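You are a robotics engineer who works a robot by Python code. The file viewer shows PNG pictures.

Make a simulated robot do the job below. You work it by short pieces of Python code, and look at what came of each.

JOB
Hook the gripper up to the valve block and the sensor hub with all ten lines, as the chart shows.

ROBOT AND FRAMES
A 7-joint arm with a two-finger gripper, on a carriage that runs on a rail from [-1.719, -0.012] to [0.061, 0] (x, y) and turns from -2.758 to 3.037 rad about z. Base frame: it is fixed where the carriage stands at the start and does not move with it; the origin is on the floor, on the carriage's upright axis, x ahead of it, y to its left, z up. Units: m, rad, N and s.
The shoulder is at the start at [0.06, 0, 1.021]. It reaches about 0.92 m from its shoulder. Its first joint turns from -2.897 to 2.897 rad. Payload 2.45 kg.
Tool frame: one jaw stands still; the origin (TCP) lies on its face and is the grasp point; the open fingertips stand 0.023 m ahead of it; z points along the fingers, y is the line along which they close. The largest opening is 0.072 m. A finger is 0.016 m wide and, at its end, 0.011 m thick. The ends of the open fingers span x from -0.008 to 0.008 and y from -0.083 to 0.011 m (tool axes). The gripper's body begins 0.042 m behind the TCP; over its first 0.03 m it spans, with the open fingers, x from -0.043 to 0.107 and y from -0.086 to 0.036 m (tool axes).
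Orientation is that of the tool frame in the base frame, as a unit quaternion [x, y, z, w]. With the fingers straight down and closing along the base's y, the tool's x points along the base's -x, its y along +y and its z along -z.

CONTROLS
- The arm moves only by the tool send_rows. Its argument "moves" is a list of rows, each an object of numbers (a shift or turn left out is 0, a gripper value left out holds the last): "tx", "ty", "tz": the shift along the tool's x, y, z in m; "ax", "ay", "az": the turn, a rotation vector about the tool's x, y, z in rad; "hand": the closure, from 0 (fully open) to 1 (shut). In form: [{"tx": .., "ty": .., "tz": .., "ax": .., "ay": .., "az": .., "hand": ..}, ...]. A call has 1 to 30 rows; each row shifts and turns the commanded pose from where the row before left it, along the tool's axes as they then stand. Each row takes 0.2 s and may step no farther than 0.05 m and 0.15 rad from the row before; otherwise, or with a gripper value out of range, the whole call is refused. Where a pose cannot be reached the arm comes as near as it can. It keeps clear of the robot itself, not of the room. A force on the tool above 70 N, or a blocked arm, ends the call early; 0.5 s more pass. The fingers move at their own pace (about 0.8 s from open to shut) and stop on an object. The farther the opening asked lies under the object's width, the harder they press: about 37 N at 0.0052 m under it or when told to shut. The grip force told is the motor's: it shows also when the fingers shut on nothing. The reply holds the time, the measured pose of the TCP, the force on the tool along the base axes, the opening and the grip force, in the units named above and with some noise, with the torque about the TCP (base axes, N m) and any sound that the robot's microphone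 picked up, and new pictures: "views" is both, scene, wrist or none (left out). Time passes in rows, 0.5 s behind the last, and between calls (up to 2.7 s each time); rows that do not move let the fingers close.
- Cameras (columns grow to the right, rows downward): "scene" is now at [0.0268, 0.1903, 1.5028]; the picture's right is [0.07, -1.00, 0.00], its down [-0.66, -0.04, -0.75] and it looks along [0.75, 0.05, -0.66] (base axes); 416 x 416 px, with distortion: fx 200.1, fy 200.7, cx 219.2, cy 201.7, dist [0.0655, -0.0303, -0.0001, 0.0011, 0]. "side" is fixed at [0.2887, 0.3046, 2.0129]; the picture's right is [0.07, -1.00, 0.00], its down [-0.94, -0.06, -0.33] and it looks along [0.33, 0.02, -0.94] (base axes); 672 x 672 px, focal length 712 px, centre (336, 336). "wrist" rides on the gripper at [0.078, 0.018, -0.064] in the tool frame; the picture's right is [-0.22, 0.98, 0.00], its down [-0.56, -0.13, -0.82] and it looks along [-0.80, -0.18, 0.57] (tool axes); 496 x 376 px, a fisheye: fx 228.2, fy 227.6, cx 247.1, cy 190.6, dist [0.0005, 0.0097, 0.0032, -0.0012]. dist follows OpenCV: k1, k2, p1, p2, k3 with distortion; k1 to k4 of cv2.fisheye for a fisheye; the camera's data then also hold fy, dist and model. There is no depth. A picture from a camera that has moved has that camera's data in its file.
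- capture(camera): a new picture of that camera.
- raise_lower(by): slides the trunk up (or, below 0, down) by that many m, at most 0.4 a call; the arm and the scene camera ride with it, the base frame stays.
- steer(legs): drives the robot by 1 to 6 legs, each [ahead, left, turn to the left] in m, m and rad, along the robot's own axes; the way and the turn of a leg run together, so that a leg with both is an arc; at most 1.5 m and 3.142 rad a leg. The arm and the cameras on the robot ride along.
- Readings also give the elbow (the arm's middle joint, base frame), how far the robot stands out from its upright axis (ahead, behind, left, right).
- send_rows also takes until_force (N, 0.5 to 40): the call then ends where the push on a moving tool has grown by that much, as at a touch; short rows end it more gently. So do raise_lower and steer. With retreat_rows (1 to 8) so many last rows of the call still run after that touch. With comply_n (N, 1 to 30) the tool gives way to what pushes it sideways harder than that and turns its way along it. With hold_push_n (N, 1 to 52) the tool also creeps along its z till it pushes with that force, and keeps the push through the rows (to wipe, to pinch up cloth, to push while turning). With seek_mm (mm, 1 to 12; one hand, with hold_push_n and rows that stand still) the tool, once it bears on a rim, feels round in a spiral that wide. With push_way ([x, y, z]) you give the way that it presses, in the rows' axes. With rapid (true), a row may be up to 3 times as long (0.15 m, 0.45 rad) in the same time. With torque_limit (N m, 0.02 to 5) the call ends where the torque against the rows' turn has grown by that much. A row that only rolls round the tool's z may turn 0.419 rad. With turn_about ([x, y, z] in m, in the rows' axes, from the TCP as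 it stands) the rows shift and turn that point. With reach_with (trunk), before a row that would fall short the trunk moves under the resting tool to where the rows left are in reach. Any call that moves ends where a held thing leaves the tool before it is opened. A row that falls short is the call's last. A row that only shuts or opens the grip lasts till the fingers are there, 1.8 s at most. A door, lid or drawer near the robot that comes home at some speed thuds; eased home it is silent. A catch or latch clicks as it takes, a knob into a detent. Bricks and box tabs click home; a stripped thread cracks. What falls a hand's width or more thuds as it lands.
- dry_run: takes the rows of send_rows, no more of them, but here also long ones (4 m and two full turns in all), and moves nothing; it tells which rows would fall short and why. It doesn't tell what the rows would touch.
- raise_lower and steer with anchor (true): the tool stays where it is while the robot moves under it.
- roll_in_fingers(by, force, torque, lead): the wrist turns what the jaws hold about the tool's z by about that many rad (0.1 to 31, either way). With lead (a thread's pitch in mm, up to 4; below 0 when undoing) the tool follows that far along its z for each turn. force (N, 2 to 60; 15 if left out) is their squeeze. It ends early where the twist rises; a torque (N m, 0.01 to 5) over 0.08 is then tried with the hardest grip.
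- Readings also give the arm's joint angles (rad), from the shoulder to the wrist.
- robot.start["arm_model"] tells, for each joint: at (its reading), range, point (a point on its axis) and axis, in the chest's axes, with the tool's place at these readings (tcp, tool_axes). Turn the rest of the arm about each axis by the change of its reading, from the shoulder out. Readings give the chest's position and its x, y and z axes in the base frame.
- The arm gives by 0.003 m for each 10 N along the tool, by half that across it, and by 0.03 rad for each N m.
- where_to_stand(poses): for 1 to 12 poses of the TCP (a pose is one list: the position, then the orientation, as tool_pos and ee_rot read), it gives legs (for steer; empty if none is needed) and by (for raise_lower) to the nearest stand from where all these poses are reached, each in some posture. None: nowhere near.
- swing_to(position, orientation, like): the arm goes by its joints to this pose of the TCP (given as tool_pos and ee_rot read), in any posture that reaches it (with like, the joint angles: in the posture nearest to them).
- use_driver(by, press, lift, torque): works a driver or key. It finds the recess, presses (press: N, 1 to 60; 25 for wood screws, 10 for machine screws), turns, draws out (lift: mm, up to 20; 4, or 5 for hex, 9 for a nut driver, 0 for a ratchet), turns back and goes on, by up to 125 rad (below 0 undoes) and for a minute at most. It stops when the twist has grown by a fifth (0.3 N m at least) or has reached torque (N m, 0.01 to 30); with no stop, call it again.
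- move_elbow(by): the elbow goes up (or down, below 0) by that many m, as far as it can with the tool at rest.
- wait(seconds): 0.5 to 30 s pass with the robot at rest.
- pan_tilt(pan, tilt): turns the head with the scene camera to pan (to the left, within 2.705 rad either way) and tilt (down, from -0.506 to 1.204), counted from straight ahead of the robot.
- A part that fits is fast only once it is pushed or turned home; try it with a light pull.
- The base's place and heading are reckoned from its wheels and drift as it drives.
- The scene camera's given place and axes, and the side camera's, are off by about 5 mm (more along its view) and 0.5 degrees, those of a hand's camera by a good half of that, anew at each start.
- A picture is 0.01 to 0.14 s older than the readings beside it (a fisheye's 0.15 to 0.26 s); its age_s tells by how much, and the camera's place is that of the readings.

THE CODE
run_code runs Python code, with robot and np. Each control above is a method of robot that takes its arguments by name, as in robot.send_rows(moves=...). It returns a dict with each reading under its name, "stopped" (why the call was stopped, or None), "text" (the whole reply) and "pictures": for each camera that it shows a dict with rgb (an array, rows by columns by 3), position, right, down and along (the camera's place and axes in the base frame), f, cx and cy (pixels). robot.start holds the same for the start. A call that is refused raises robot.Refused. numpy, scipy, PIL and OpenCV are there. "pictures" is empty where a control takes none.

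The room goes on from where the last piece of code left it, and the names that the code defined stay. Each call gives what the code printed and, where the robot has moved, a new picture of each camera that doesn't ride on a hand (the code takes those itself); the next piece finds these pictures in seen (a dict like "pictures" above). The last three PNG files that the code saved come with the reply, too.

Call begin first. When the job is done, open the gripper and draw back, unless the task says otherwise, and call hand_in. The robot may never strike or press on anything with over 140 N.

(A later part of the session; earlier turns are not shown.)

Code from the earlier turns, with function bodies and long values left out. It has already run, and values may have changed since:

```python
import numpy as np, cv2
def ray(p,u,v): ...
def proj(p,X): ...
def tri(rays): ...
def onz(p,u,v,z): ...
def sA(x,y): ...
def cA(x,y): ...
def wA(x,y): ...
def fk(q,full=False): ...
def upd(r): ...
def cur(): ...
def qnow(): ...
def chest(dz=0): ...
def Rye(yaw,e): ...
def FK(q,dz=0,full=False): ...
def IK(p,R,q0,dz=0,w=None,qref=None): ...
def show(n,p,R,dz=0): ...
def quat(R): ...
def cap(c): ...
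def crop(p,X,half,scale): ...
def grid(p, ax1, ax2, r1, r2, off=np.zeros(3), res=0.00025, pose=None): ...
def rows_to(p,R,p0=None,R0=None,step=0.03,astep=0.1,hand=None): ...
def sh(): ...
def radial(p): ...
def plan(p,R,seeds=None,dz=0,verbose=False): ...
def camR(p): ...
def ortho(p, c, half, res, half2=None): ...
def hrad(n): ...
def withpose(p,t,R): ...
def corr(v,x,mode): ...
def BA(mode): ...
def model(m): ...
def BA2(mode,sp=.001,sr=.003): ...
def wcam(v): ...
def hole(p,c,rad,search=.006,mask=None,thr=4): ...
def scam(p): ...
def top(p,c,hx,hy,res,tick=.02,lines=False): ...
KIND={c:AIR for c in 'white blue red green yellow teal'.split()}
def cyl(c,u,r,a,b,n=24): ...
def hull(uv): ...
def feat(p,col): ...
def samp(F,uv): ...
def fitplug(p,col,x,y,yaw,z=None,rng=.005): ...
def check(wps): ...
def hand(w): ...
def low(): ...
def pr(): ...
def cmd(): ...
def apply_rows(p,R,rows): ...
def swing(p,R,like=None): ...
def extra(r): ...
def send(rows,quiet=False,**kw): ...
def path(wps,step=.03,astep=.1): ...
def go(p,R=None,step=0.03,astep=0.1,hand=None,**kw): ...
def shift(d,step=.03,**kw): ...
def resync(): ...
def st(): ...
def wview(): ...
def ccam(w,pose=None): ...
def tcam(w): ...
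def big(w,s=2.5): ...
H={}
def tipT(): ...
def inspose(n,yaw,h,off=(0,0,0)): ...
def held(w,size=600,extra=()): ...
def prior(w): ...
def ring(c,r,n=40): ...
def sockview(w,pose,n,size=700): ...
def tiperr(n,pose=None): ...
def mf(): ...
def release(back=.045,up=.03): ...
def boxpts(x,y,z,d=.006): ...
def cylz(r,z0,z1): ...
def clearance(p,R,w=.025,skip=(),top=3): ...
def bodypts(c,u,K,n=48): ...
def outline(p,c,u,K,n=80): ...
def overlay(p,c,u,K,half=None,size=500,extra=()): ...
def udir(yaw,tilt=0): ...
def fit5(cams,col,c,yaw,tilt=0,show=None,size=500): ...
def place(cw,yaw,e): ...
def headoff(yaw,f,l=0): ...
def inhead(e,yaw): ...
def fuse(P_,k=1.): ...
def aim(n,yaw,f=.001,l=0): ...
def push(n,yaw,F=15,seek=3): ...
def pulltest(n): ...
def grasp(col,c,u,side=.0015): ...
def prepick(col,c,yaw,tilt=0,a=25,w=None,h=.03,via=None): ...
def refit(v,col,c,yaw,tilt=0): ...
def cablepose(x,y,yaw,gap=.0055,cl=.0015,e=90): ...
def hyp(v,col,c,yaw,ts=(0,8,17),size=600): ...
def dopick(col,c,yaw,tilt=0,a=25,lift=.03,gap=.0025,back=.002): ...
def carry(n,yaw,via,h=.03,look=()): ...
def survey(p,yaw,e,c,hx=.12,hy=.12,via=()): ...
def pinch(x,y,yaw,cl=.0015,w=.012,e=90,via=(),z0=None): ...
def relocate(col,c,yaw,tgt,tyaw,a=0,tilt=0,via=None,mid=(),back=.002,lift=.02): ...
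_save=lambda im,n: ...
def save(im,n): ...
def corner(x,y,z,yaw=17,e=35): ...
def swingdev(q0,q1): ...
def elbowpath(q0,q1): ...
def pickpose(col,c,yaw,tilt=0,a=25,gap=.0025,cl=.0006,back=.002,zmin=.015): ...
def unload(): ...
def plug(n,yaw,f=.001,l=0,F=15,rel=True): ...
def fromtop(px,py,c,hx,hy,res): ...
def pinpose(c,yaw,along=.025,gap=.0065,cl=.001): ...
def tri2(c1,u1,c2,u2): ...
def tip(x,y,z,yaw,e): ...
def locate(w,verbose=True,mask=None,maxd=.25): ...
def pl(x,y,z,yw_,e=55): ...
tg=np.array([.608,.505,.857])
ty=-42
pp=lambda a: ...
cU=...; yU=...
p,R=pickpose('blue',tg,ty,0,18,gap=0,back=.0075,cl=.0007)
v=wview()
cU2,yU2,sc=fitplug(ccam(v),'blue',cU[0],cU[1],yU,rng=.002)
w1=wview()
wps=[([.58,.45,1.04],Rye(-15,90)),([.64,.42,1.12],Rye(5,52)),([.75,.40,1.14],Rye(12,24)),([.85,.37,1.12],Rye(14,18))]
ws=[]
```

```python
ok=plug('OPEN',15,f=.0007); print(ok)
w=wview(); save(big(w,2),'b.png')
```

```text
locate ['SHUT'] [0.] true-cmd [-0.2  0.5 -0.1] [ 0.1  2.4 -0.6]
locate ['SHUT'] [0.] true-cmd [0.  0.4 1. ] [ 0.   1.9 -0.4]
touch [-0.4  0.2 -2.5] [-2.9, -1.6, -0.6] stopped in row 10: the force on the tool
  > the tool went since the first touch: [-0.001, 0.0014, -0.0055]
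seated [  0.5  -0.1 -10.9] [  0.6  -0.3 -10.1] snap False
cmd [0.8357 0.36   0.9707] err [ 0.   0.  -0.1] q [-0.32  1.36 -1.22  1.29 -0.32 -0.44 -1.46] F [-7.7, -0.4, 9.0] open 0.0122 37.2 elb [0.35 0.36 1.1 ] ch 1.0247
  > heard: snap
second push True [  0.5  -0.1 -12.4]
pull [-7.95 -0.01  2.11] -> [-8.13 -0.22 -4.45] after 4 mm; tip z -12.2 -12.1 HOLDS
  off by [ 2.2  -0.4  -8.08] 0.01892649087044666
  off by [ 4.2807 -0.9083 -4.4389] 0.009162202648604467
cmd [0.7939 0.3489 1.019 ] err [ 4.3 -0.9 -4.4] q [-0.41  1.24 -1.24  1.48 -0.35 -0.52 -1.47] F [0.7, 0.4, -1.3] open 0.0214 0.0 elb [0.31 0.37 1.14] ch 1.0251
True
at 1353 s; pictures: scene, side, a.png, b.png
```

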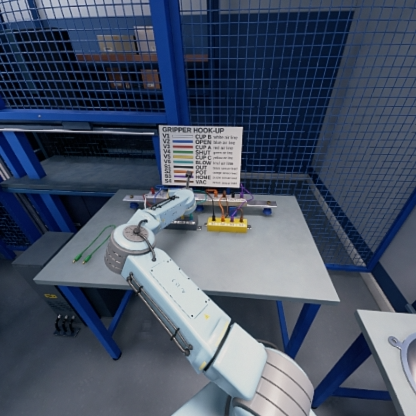

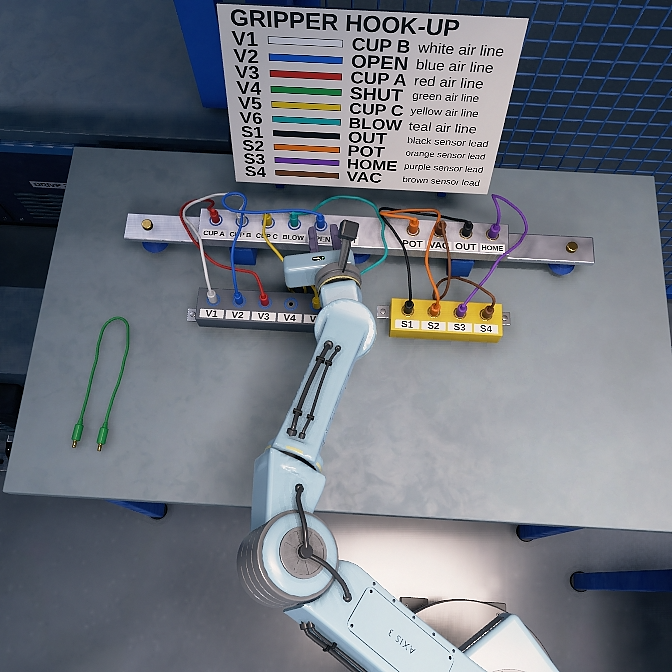

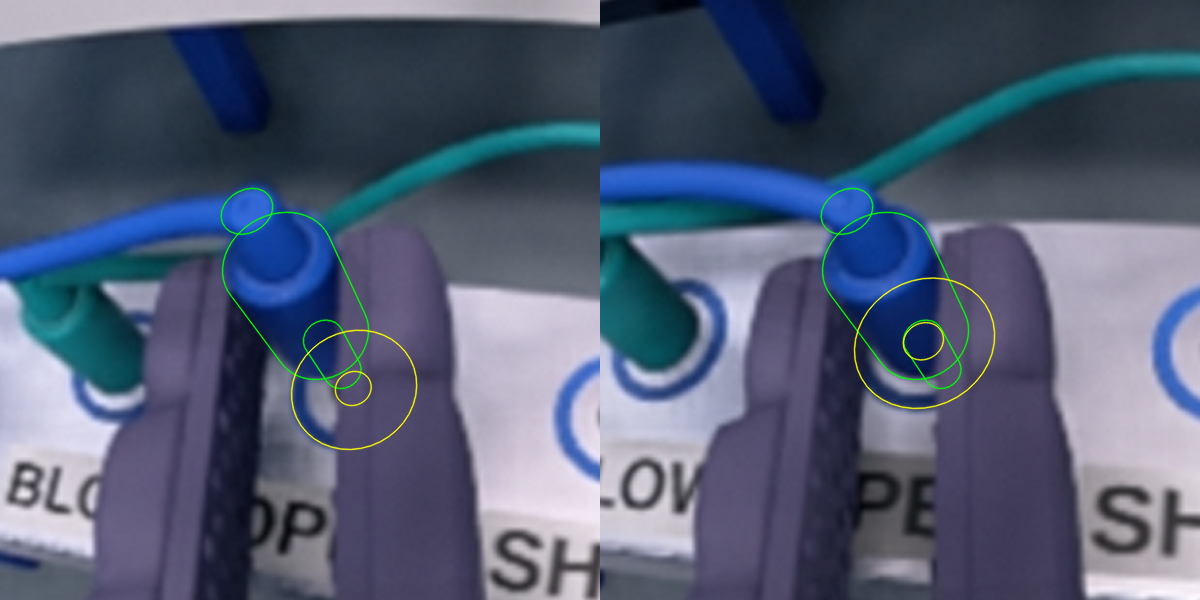

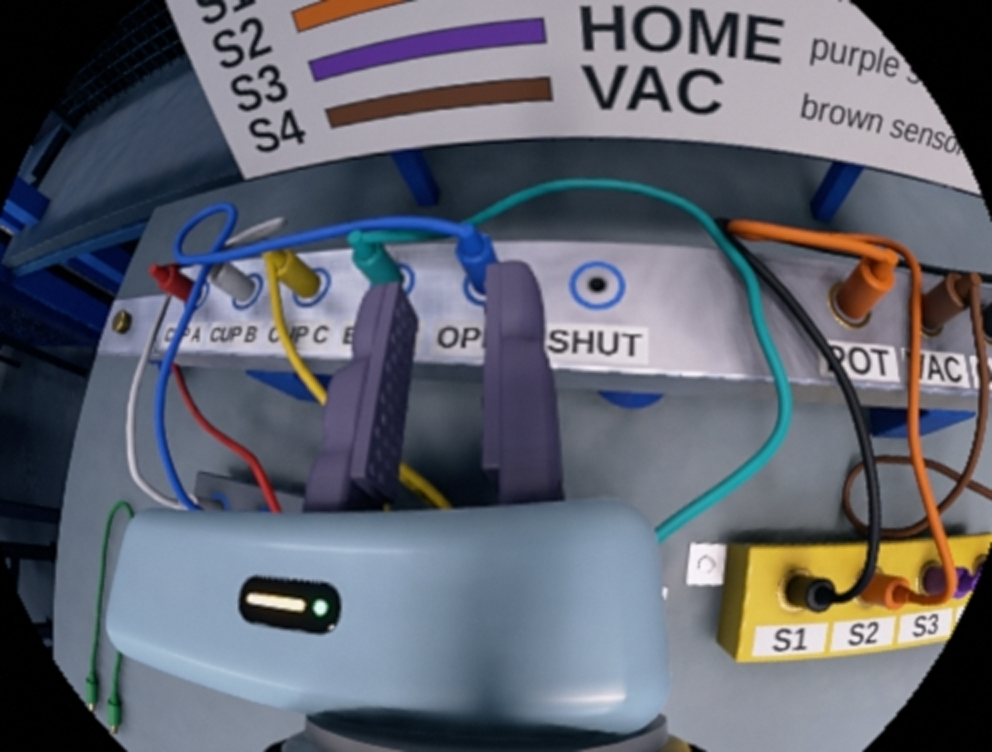

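```python
t,R=cur(); swing(np.array([.78,.345,1.03]),Rye(15,20),qnow())
wps=[([.68,.34,1.09],Rye(18,35)),([.56,.42,1.06],Rye(20,55))]
if check(wps): send(path(wps)); st()
cG,yG,_=fitplug(scam(cap('side')),'green',.4946,.7051,-3.5,rng=.003); print(cG,yG)
for hy,a in [(-3,-30),(-3,-35),(3,-30),(3,-35),(8,-30),(8,-35)]:
    p,R=pickpose('green',cG,hy,0,a,gap=.004,back=.003,cl=.001); q,ep,er=plan(p,R); print(hy,a,q.round(2),round(ep,4),clearance(p,R,.022)[0])
```

```text
every row is in reach
cmd [0.56 0.42 1.06] err [ 1.1  1.  -0.6] q [-0.83  0.78 -1.21  1.74 -1.92 -0.72 -0.23] F [0.1, 0.5, -0.7] open 0.0214 0.0 elb [0.16 0.33 1.3 ] ch 1.0251
[0.4946 0.7051 0.857 ] -3.5379247025067415
-3 -30 [-0.46  1.31  0.01  0.57 -0.93  1.33 -2.1 ] 0.0 (45.0, 'motor', 'table')
-3 -35 [-0.49  1.29  0.01  0.65 -1.02  1.27 -1.98] 0.0 (39.1, 'motor', 'table')
3 -30 [-0.46  1.25  0.02  0.69 -0.9   1.19 -2.11] 0.0 (45.0, 'motor', 'table')
3 -35 [-0.48  1.23  0.01  0.76 -1.    1.13 -1.98] 0.0 (39.1, 'motor', 'table')
8 -30 [-0.45  1.22  0.02  0.77 -0.87  1.09 -2.14] 0.0 (45.0, 'motor', 'table')
8 -35 [-0.47  1.2   0.01  0.84 -0.98  1.03 -2.  ] 0.0 (39.1, 'motor', 'table')
at 1356 s; pictures: scene, side
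```

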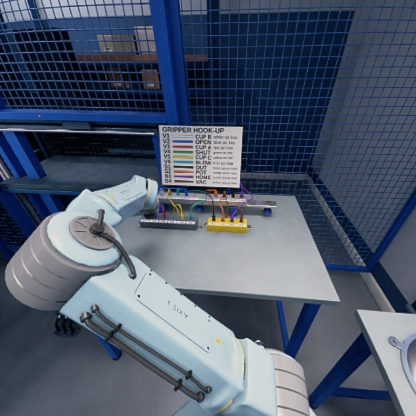

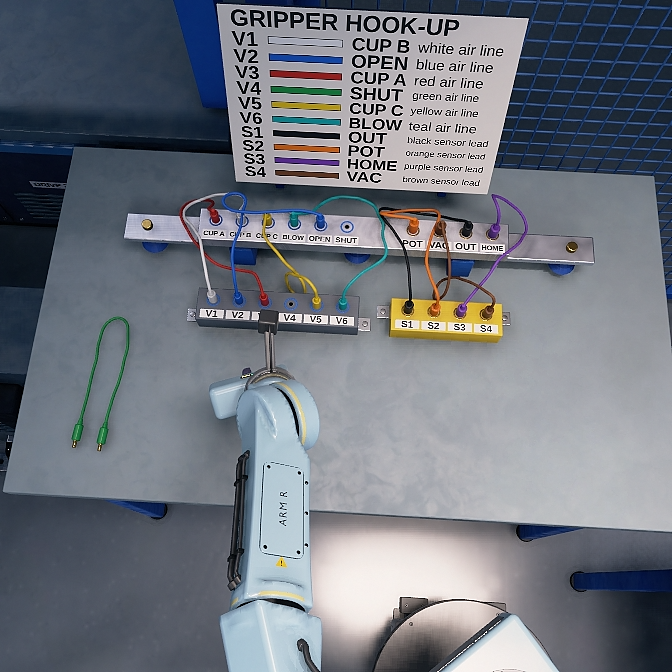

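```python
p,R=pickpose('green',cG,2,0,-33,gap=.004,back=.003,cl=.001)
wps=[([.50,.55,1.0],Rye(12,57))]
if check(wps):
    send(path(wps,.02,.08)); st()
    r=upd(robot.move_elbow(by=.1)); print(r['stopped'],extra(r)); st()
    wps=[(p-R[:,2]*.07,R),(p-R[:,2]*.028,R)]
    if check(wps):
        rows=path(wps,.02,.08)
        for k in rows: k['hand']=hand(.022)
        send(rows); resync(); v=wview(); st()
        c2,yw=refit(v,'green',cG,yG)
        save(np.hstack([big(v,2),overlay(ccam(v),c2,udir(yw),KIND['green'],size=752)]),'b.png')
```

```text
every row is in reach
cmd [0.5  0.55 1.  ] err [-0.2  0.6  0.2] q [-0.97  1.06 -1.24  1.5  -1.98 -0.88  0.38] F [-0.7, 0.6, 0.7] open 0.0214 0.1 elb [0.11 0.4  1.21] ch 1.0251
None out of reach, approached as far as the arm can: row 1
cmd [0.5  0.55 1.  ] err [0.3 0.3 0.1] q [-0.75  0.8  -0.7   1.5  -2.84 -0.64  0.86] F [0.4, -0.3, -0.7] open 0.0214 0.0 elb [0.17 0.34 1.28] ch 1.0251
every row is in reach
cmd [0.4713 0.6933 0.8981] err [ 1.  -0.2 -0.3] q [-0.77  1.33 -0.95  0.78 -2.38 -1.14  1.31] F [0.4, 0.0, 0.5] open 0.0214 0.0 elb [0.18 0.43 1.1 ] ch 1.0269
refit [-0.7  0.1  0. ] -3.7 0.354
at 1364 s; pictures: scene, side, b.png
```

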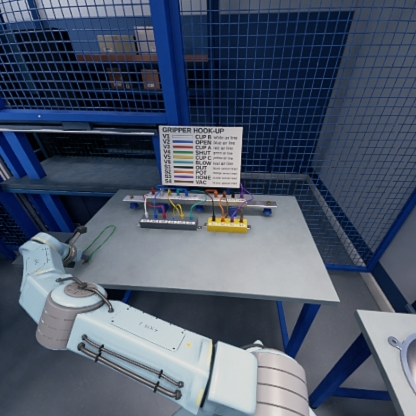

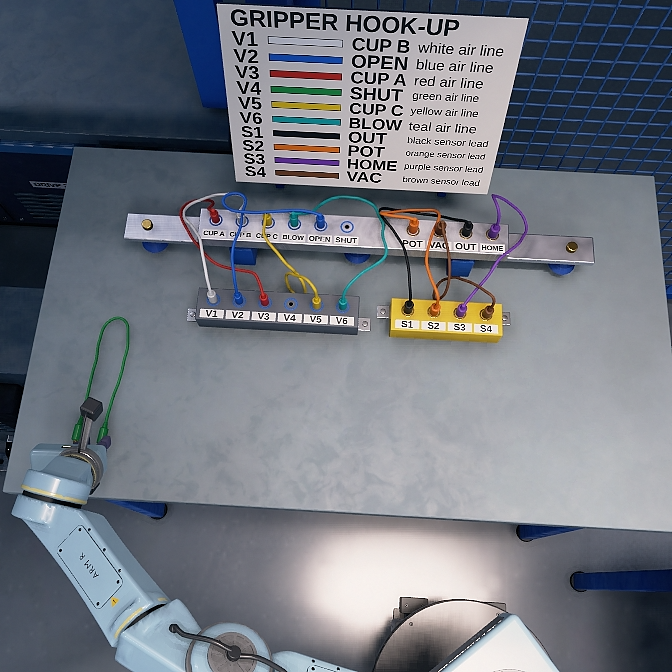

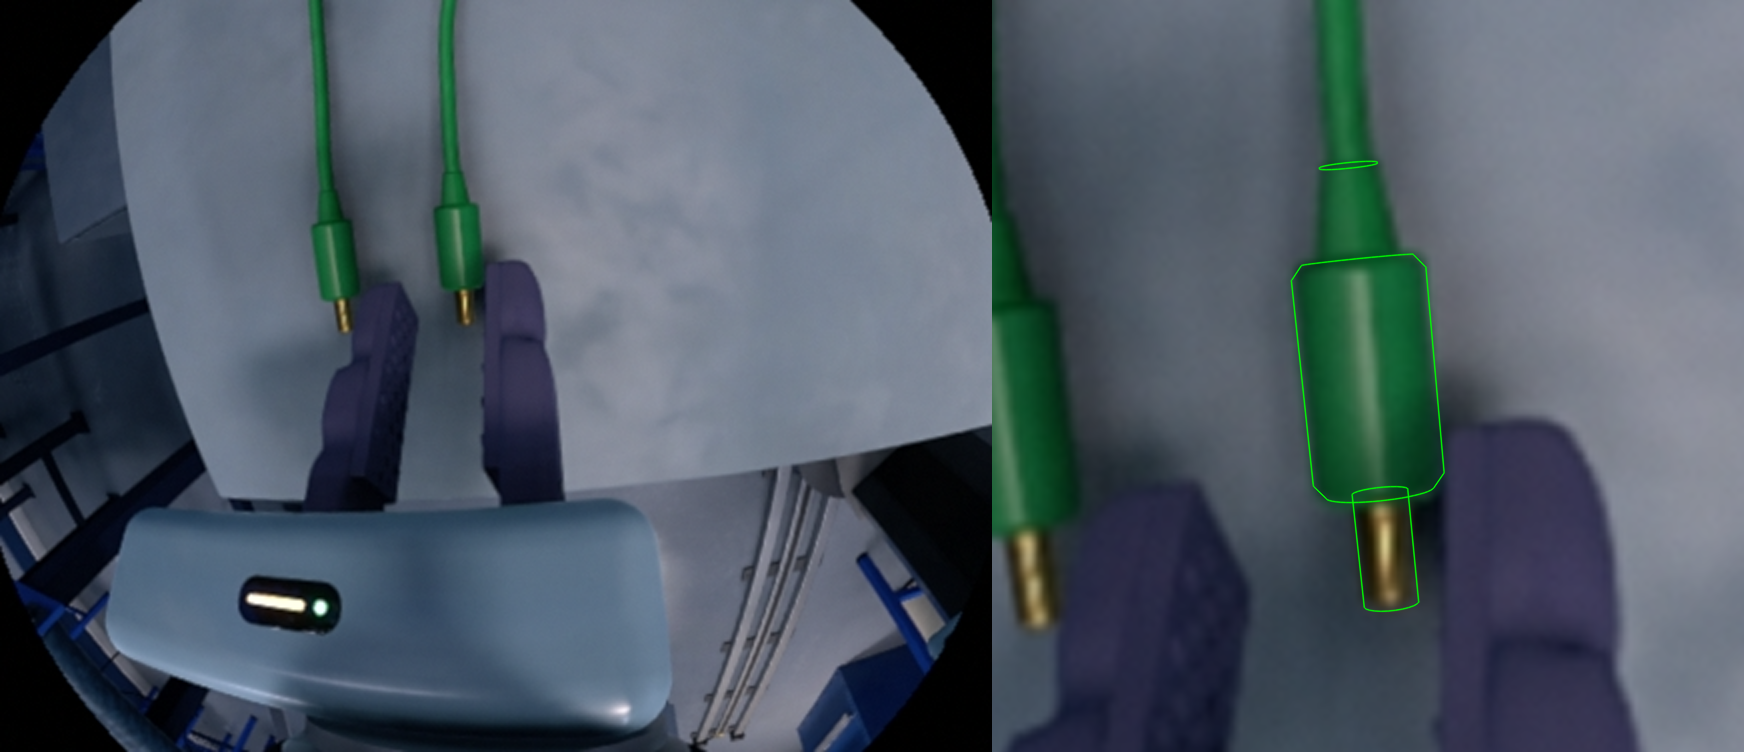

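```python
p,R=pickpose('green',c2,2,0,-33,gap=.004,back=.003,cl=.001)
r=go(p,R,step=.003,until_force=4); st()
if not r['stopped'] or cmd()[0][2]-p[2]<.002:
    p,R=cmd(); go(p+R@[0,-.003,0]); send([{'hand':1.}]); r=send([{},{}]); print(r['opening'],r['grip_force'],r['wrist_force'])
    p1,R1=cmd(); gT=R1.T@(c2-p1); gT[1]=-.007
    wps=[pl(.492,.695,.872,2,57),pl(.485,.52,.875,5,57),pl(.49,.36,.875,5,57),pl(.50,.26,.875,5,57)]
    if check(wps):
        send(path(wps,.018,.07)); st(); w=wview(); save(big(w,2),'b.png')
```

```text
cmd [0.4858 0.6939 0.8746] err [-0.3 -0.  -0.7] q [-0.73  1.38 -0.94  0.72 -2.37 -1.14  1.32] F [0.1, 0.0, 0.9] open 0.0214 0.1 elb [0.19 0.44 1.08] ch 1.027
0.0123 36.6 [0.3, 0.5, 0.0]
every row is in reach
cmd [0.4922 0.2523 0.8926] err [0.8 0.8 0.1] q [-0.06  0.55 -0.16  2.36 -2.57  0.38 -0.24] F [0.0, -0.4, 0.0] open 0.0123 36.8 elb [0.29 0.2  1.35] ch 1.0259
at 1375 s; pictures: scene, side, b.png
```

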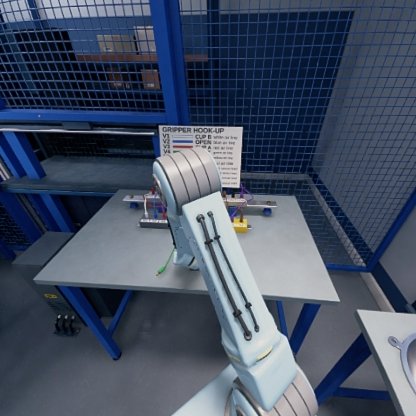

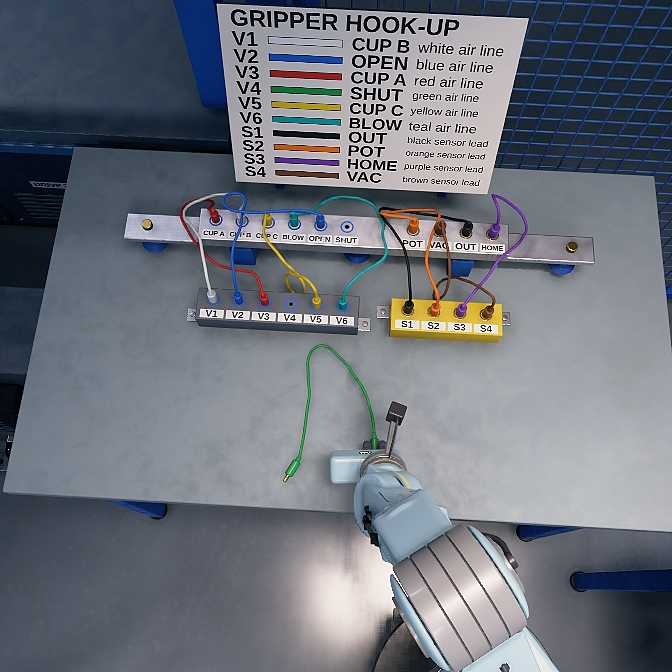

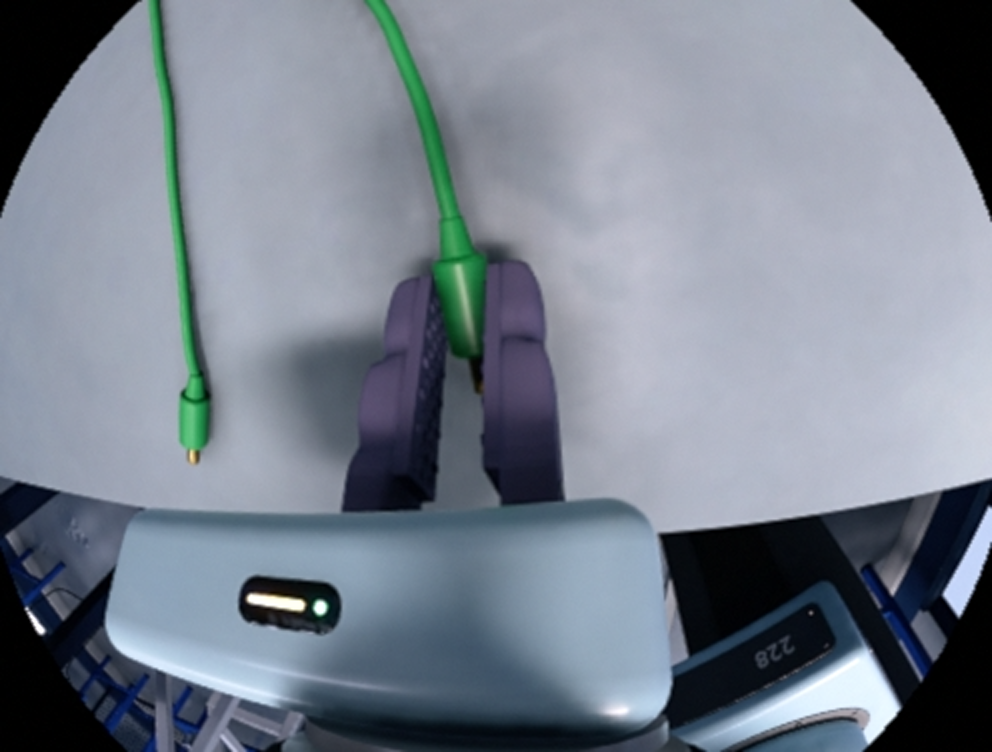

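```python
send(path([pl(.495,.322,.866,5,57)],.012,.07)); go(*pl(.495,.322,.8569,5,57),step=.002,until_force=3); st()
send([{'hand':hand(.0165)}]); send([{'hand':hand(.024)}]); p,R=cmd(); go(p+R@[0,.004,0]); p,R=cmd(); go(p-R[:,2]*.045,step=.008)
v=wview(); cG,yG,sc=fitplug(ccam(v),'green',.495,.322,5,rng=.008); print(cG,yG,sc)
save(np.hstack([big(v,2),overlay(ccam(v),cG,udir(yG),KIND['green'],size=752)]),'b.png')
```

```text
cmd [0.4872 0.3143 0.8745] err [ 0.  -0.5 -0.1] q [-0.26  0.64 -0.23  2.25 -2.35  0.33 -0.29] F [-0.4, -0.2, -0.2] open 0.0123 37.0 elb [0.27 0.25 1.33] ch 1.0259
[0.4945 0.3216 0.857 ] 5.8296467621456864 0.339691881246427
at 1382 s; pictures: scene, side, b.png
```

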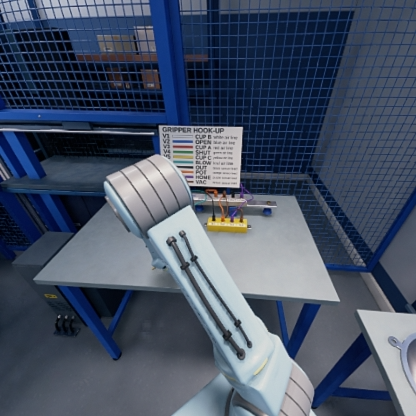

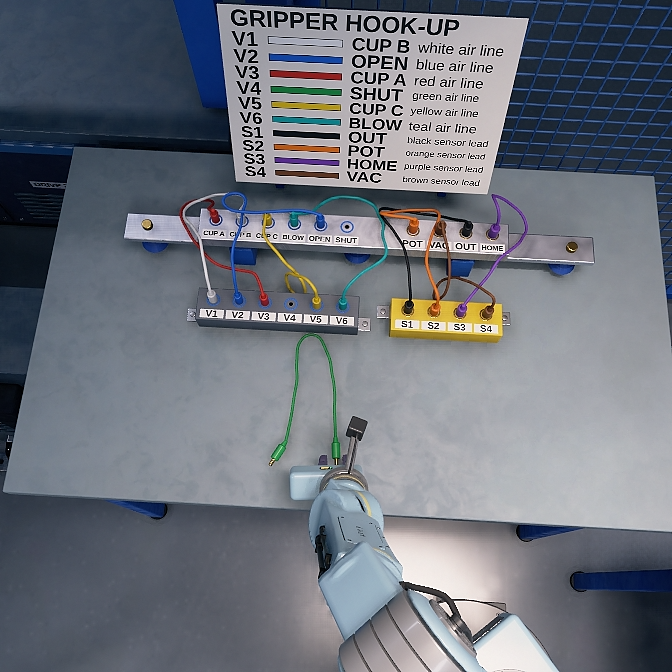

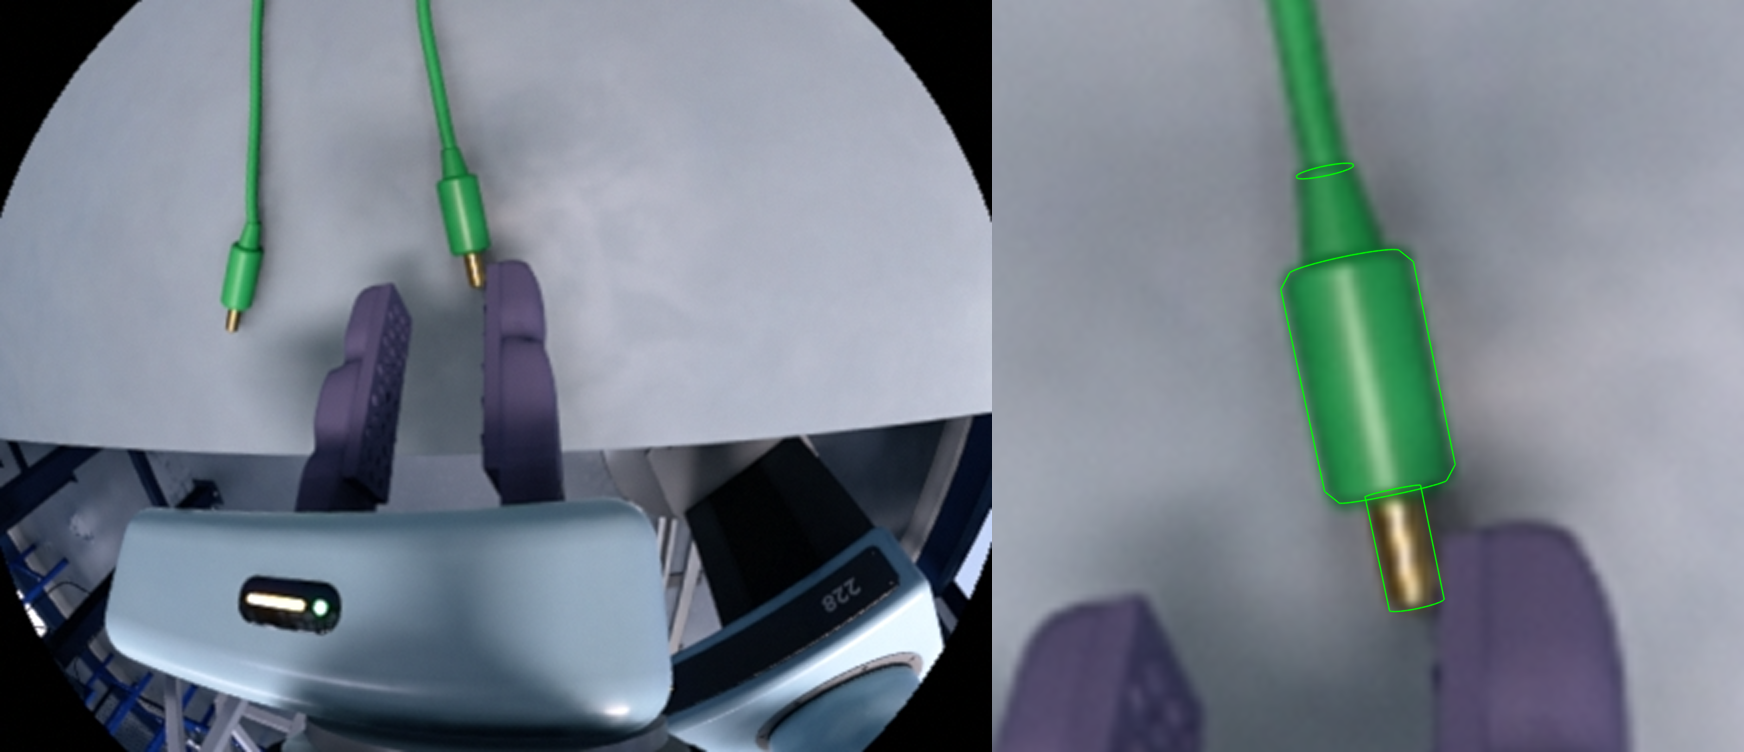

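```python
cv_=ccam(v); c0=onz(cv_,242/2,277/2,.857); cG,yG,sc=fitplug(cv_,'green',c0[0],c0[1],-28,rng=.003); print(cG,yG,sc)
v=prepick('green',cG,yG,a=24,via=[([.47,.36,.97],Rye(0,70)),([.48,.40,.96],Rye(-20,105))])
c2,yw=refit(v,'green',cG,yG)
save(np.hstack([big(v,2),overlay(ccam(v),c2,udir(yw),KIND['green'],size=752)]),'b.png')
if np.linalg.norm(c2-cG)<.003:
    dopick('green',(2*c2+cG)/3,(yw+yG)/2,a=24); st()
```

```text
[0.4846 0.4155 0.857 ] -28.763095754739457 0.310893985605366
clear [(39.0, 'cam', 'table'), (55.3, 'housing', 'table'), (76.9, 'motor', 'table')]
every row is in reach
cmd [0.4888 0.4024 0.9049] err [0.1 0.1 0. ] q [-0.38  0.9  -0.7   1.64 -1.75 -1.48  0.89] F [0.3, 0.1, 0.2] open 0.0219 0.1 elb [0.29 0.32 1.25] ch 1.0254
refit [ 0.9 -0.6  0. ] -29.6 0.287
cmd [0.4893 0.4019 0.8749] err [-0.8  0.9 -0.1] q [-0.37  0.95 -0.69  1.64 -1.73 -1.44  0.84] F [0.0, 0.3, 0.6] open 0.0219 0.0 elb [0.29 0.33 1.23] ch 1.0254
open 0.0125 37.0 [-0.8, 0.0, 0.6]
held [-0.0018 -0.007   0.0204] 24.0
cmd [0.49   0.4032 0.9049] err [-2.1  0.8  1.6] q [-0.38  0.9  -0.7   1.63 -1.76 -1.48  0.9 ] F [0.5, -0.7, 0.0] open 0.0125 37.5 elb [0.29 0.32 1.25] ch 1.0254
at 1394 s; pictures: scene, side, b.png, a.png
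```

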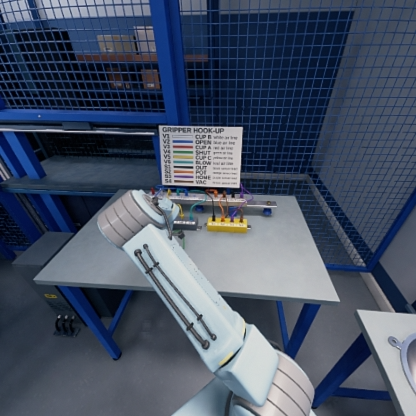

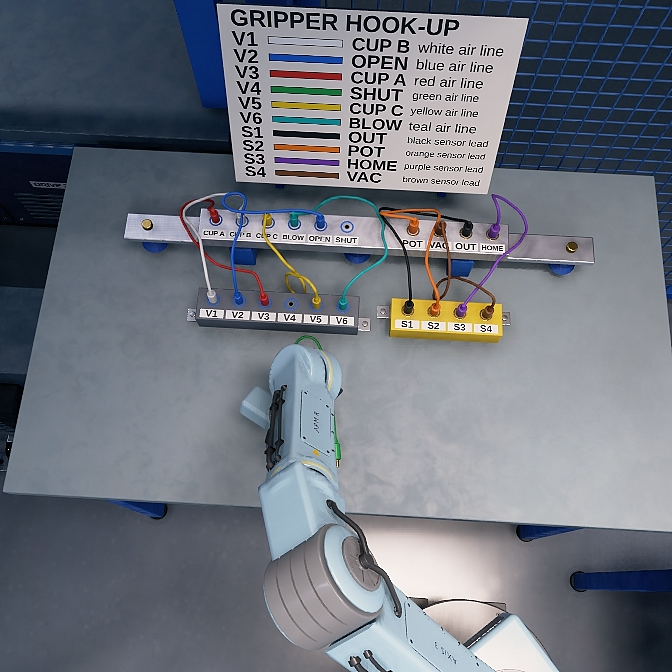

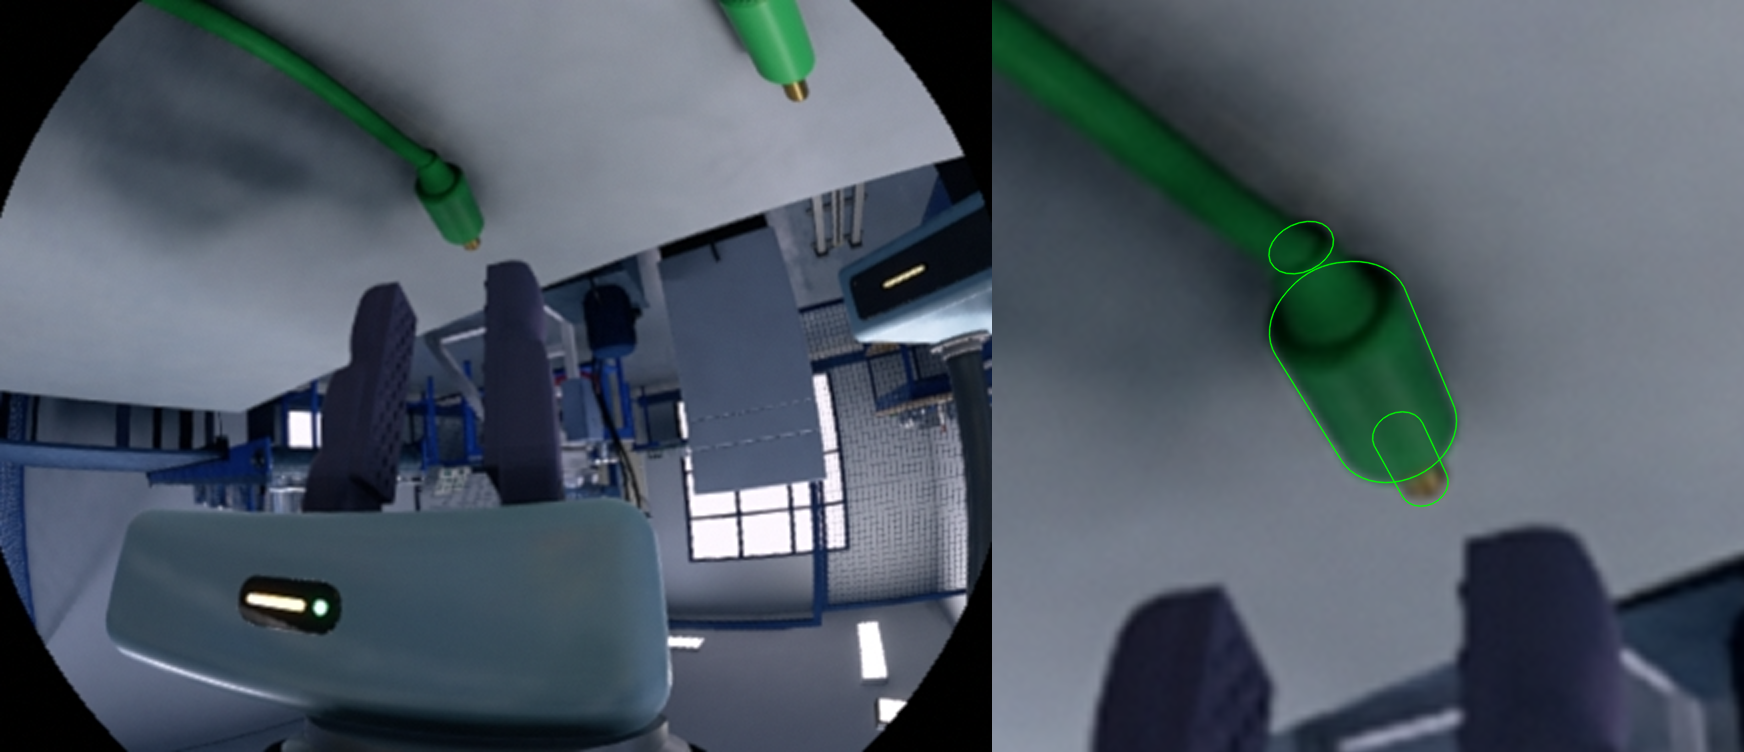

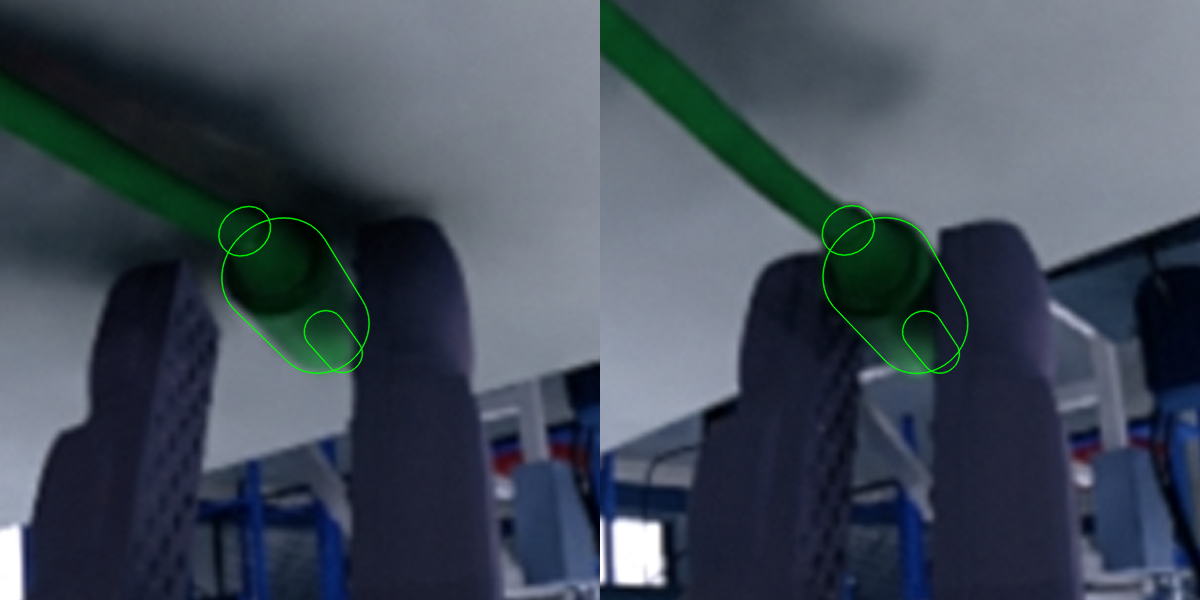

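```python
wps=[([.48,.39,.95],Rye(-15,75)),([.53,.38,.965],Rye(0,42)),([.60,.385,.965],Rye(6,28)),([.66,.395,.96],Rye(8,24))]
ws=[]; ss=[]
if check(wps):
    for wp in wps:
        r=send(path([wp],.008,.05)); ws.append(wview()); st(); ss.append(cap('side')['rgb'][190:500,200:510])
        if np.linalg.norm(r['wrist_force'])>3: print('F',r['wrist_force']); break
save(np.vstack([np.hstack([big(x,1.7) for x in ws[:2]]),np.hstack([big(x,1.7) for x in ws[2:]])]),'b.png')
```

```text
every row is in reach
cmd [0.48 0.39 0.95] err [-1.3  0.7  0.3] q [-0.86  0.87 -1.1   1.86 -2.09 -0.91  0.62] F [0.6, 0.0, 0.4] open 0.0125 37.0 elb [0.14 0.36 1.27] ch 1.0254
cmd [0.53  0.38  0.965] err [ 0.2 -0.1  0.7] q [-0.88  0.83 -1.    2.04 -2.13 -0.01 -0.04] F [0.6, 0.3, -0.4] open 0.0125 37.1 elb [0.14 0.35 1.28] ch 1.0254
cmd [0.6   0.385 0.965] err [-0.7  0.7  0.4] q [-0.57  0.79 -0.66  1.97 -2.54  0.48 -0.07] F [-0.6, 0.0, 0.5] open 0.0125 36.5 elb [0.22 0.32 1.29] ch 1.0254
cmd [0.66  0.395 0.96 ] err [-0.4 -0.8  0.1] q [-0.43  0.87 -0.61  1.81 -2.63  0.51 -0.06] F [-0.5, -0.4, -0.2] open 0.0125 36.6 elb [0.27 0.33 1.27] ch 1.0254
at 1407 s; pictures: scene, side, b.png
```

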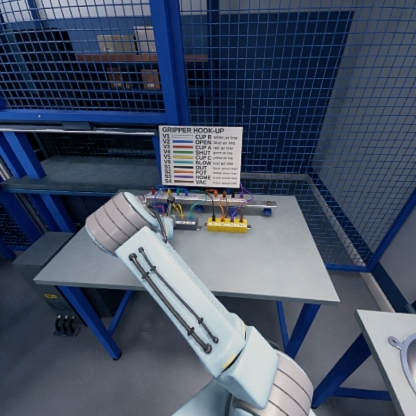

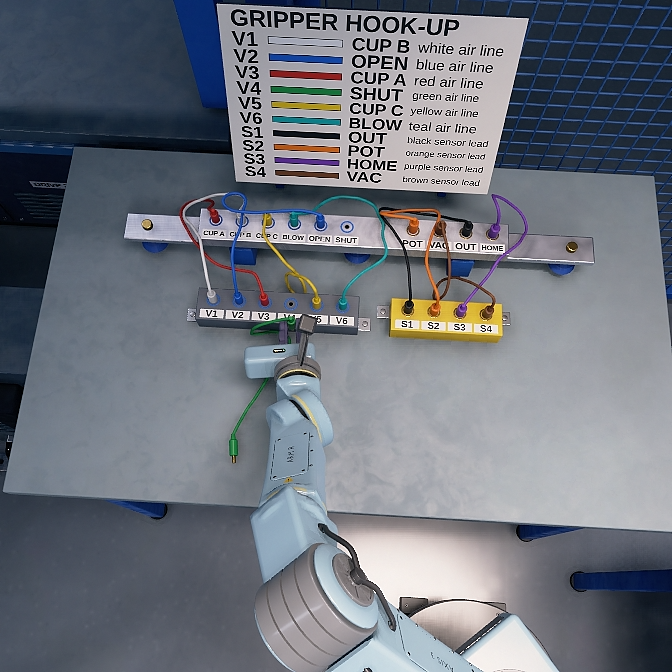

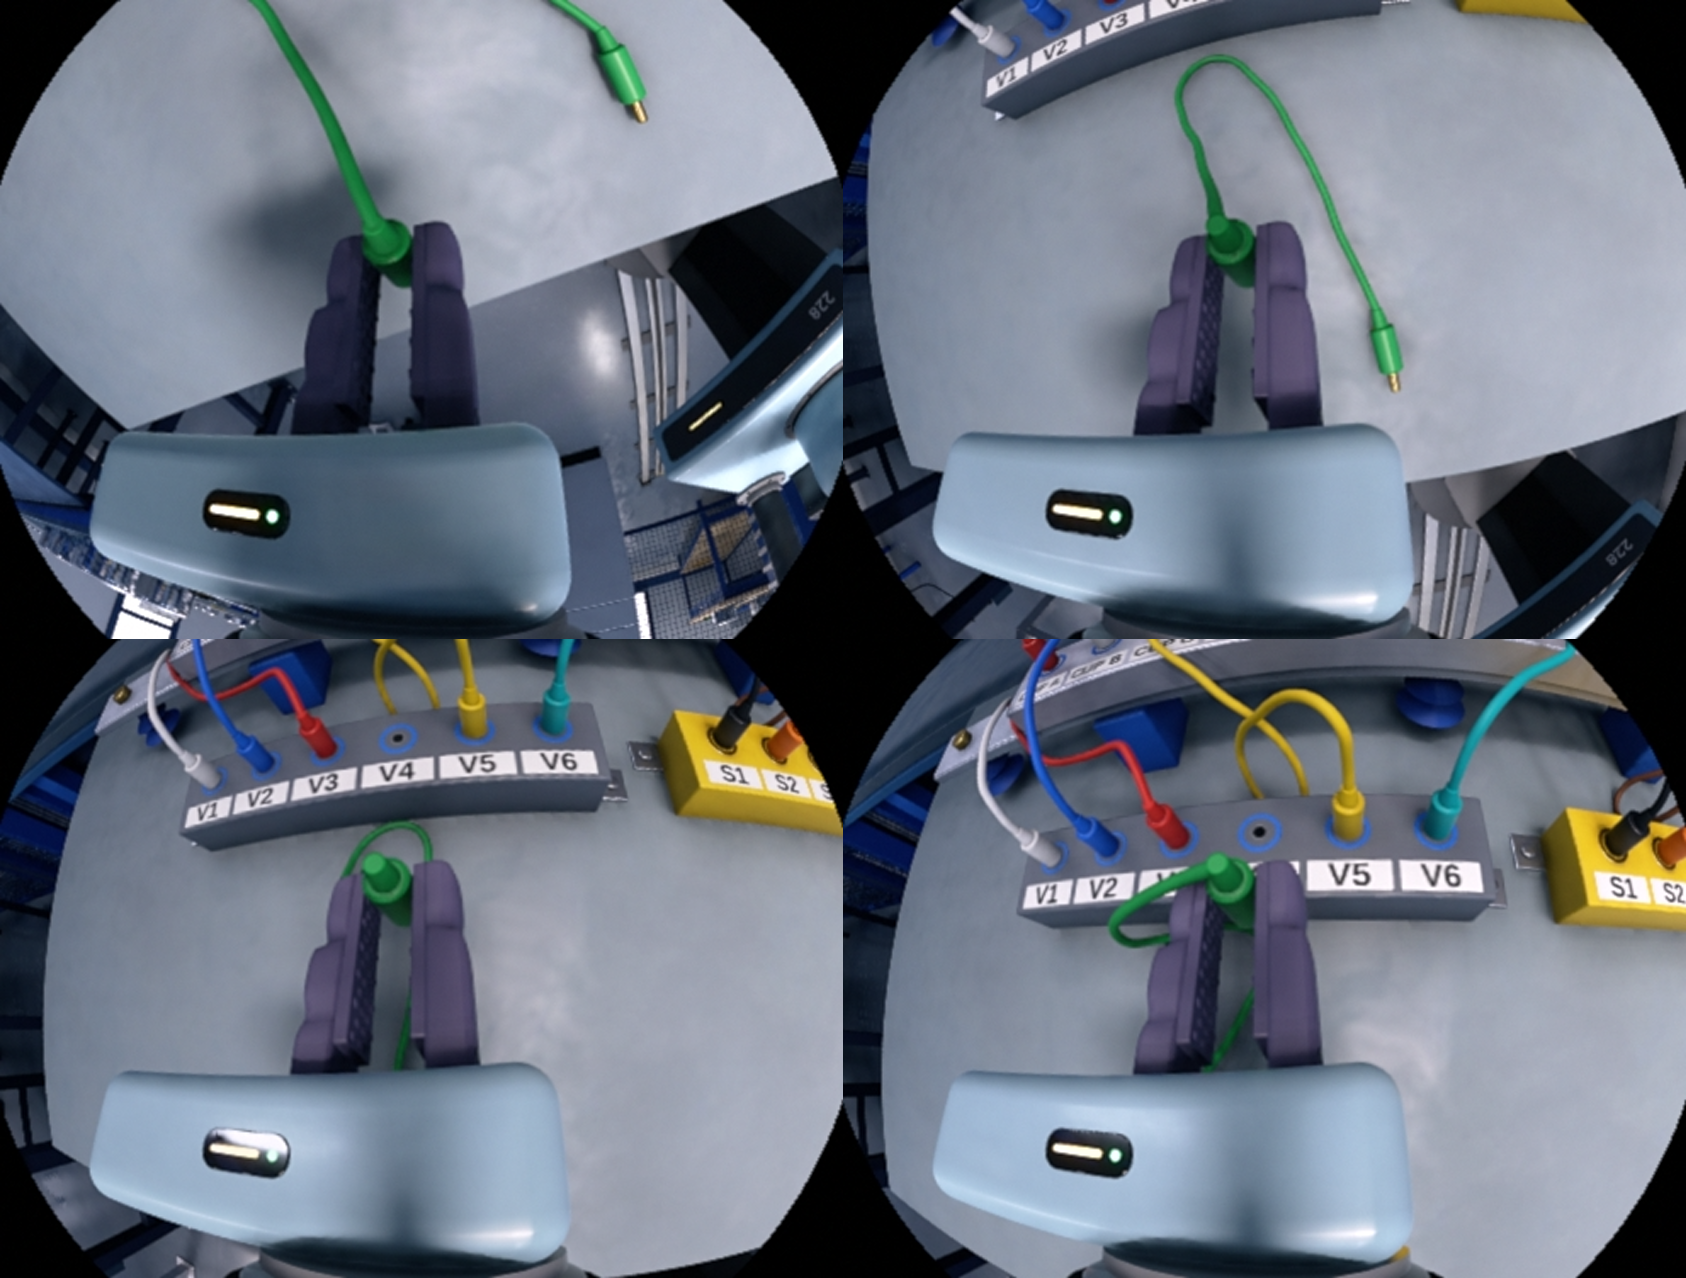

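```python
w=carry('V4',8,[([.69,.40,.955],Rye(8,24))],h=.02,look=(0,))
```

```text
clear [(6.3, 'fix', 'valve'), (6.3, 'mov', 'valve'), (16.6, 'fix', 'V5')]
every row is in reach
cmd [0.7157 0.4044 0.945 ] err [1.  0.2 0.2] q [-0.34  0.97 -0.59  1.61 -2.58  0.42 -0.07] F [0.3, 1.3, 0.3] open 0.0125 37.0 elb [0.31 0.33 1.23] ch 1.0254
locate [] [] true-cmd [0.4 1.1 0.4] [-0.6  7.7 -2.6]
[ 0.4  1.1 20.3]
at 1410 s; pictures: scene, side, b.png
```

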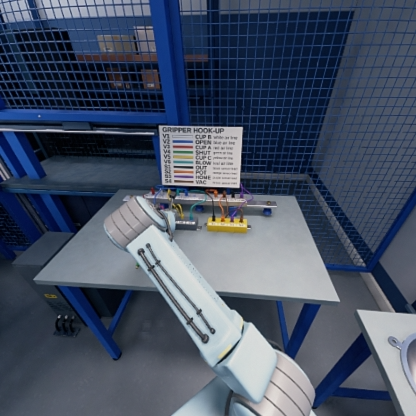

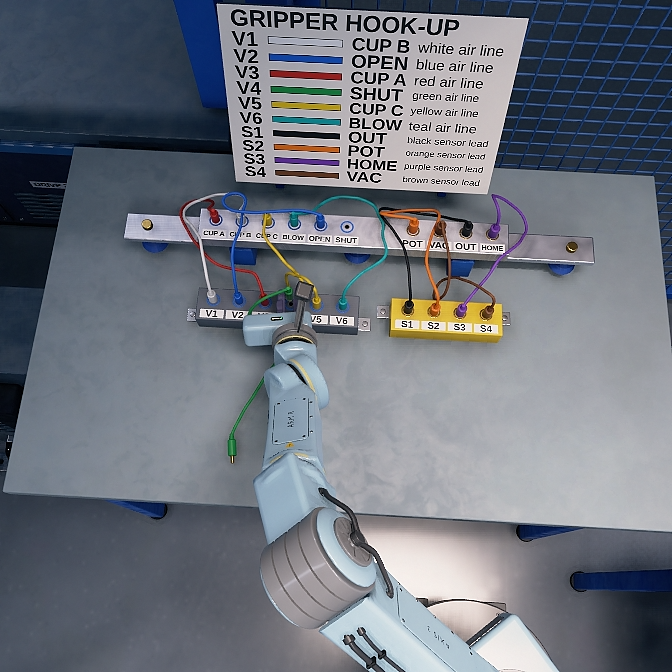

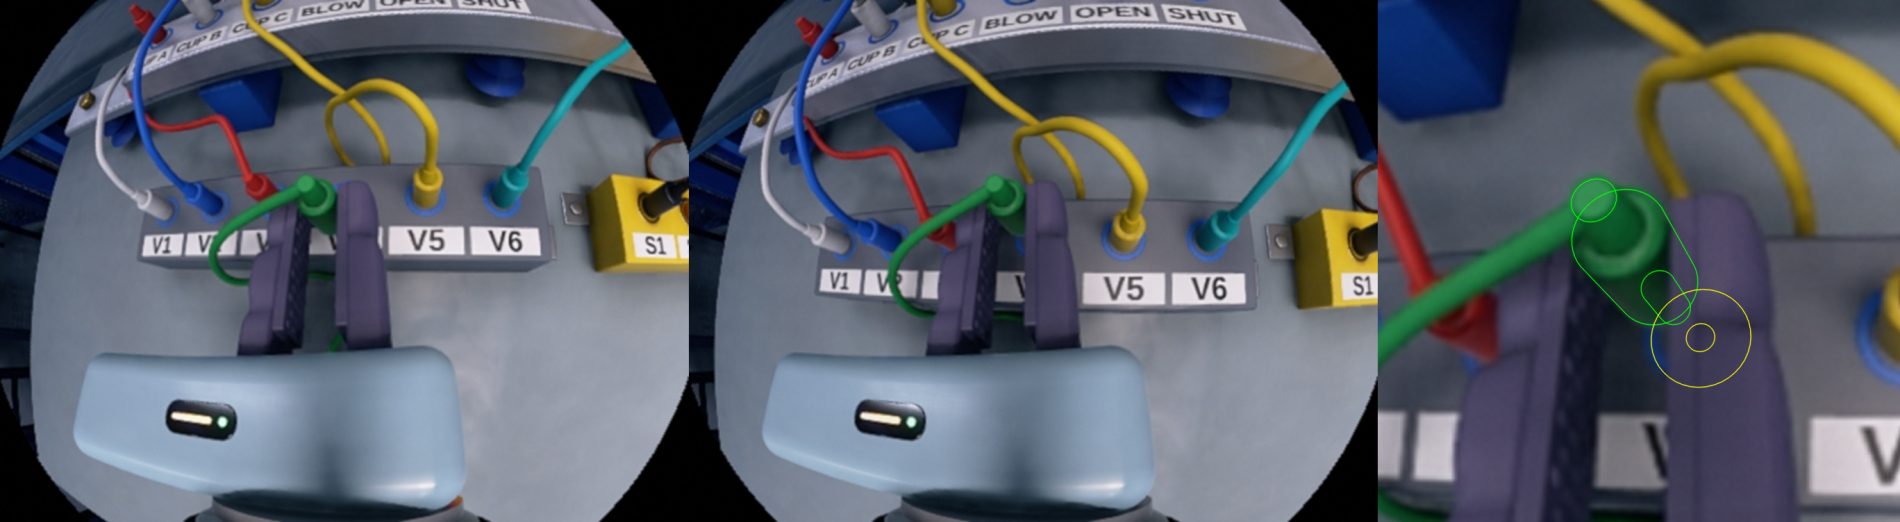

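```python
locate_cam=locate
def locate(w,verbose=True,mask=None,maxd=.25):
    t0,R0=prior(w); t,R=w['cmd']; return t+.25*(t0-t),R
swing(*inspose('V4',8,.02),qnow()); st()
ok=plug('V4',8,f=.0008,l=.0003); print(ok)
w=wview(); save(big(w,2),'b.png')
```

```text
cmd [0.7157 0.4044 0.945 ] err [0.6 1.3 0.6] q [-0.32  0.96 -0.56  1.61 -2.57  0.44 -0.12] F [0.7, -0.4, 0.7] open 0.0125 36.3 elb [0.31 0.32 1.23] ch 1.0237
touch [ 0.7  0.4 -6.3] [0.4, 0.1, -0.2] stopped in row 17: the force on the tool
  > the tool went since the first touch: [-0.0019, -0.002, -0.0033] | stopped in row 10: it sank and bears again, or is held from two sides; the commanded pose is now the measured one
seated [ 1.  -0.8 -9.6] [ 0.8 -0.9 -9.5] snap False
cmd [0.7146 0.4015 0.9138] err [0. 0. 0.] q [-0.27  1.01 -0.48  1.63 -2.67  0.63 -0.07] F [1.0, -0.8, 0.5] open 0.0125 37.1 elb [0.33 0.32 1.21] ch 1.0238
  > heard: snap
second push True [  0.8  -0.6 -14.1]
pull [2.45 0.42 2.02] -> [-0.61 -2.75 -5.07] after 4 mm; tip z -13.4 -13.2 HOLDS
cmd [0.6733 0.3921 0.957 ] err [-1.9  2.1  0.1] q [-0.34  0.87 -0.49  1.8  -2.67  0.67 -0.1 ] F [-0.1, 0.2, 0.6] open 0.0216 0.0 elb [0.29 0.31 1.26] ch 1.0247
True
at 1450 s; pictures: scene, side, a.png, b.png
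```

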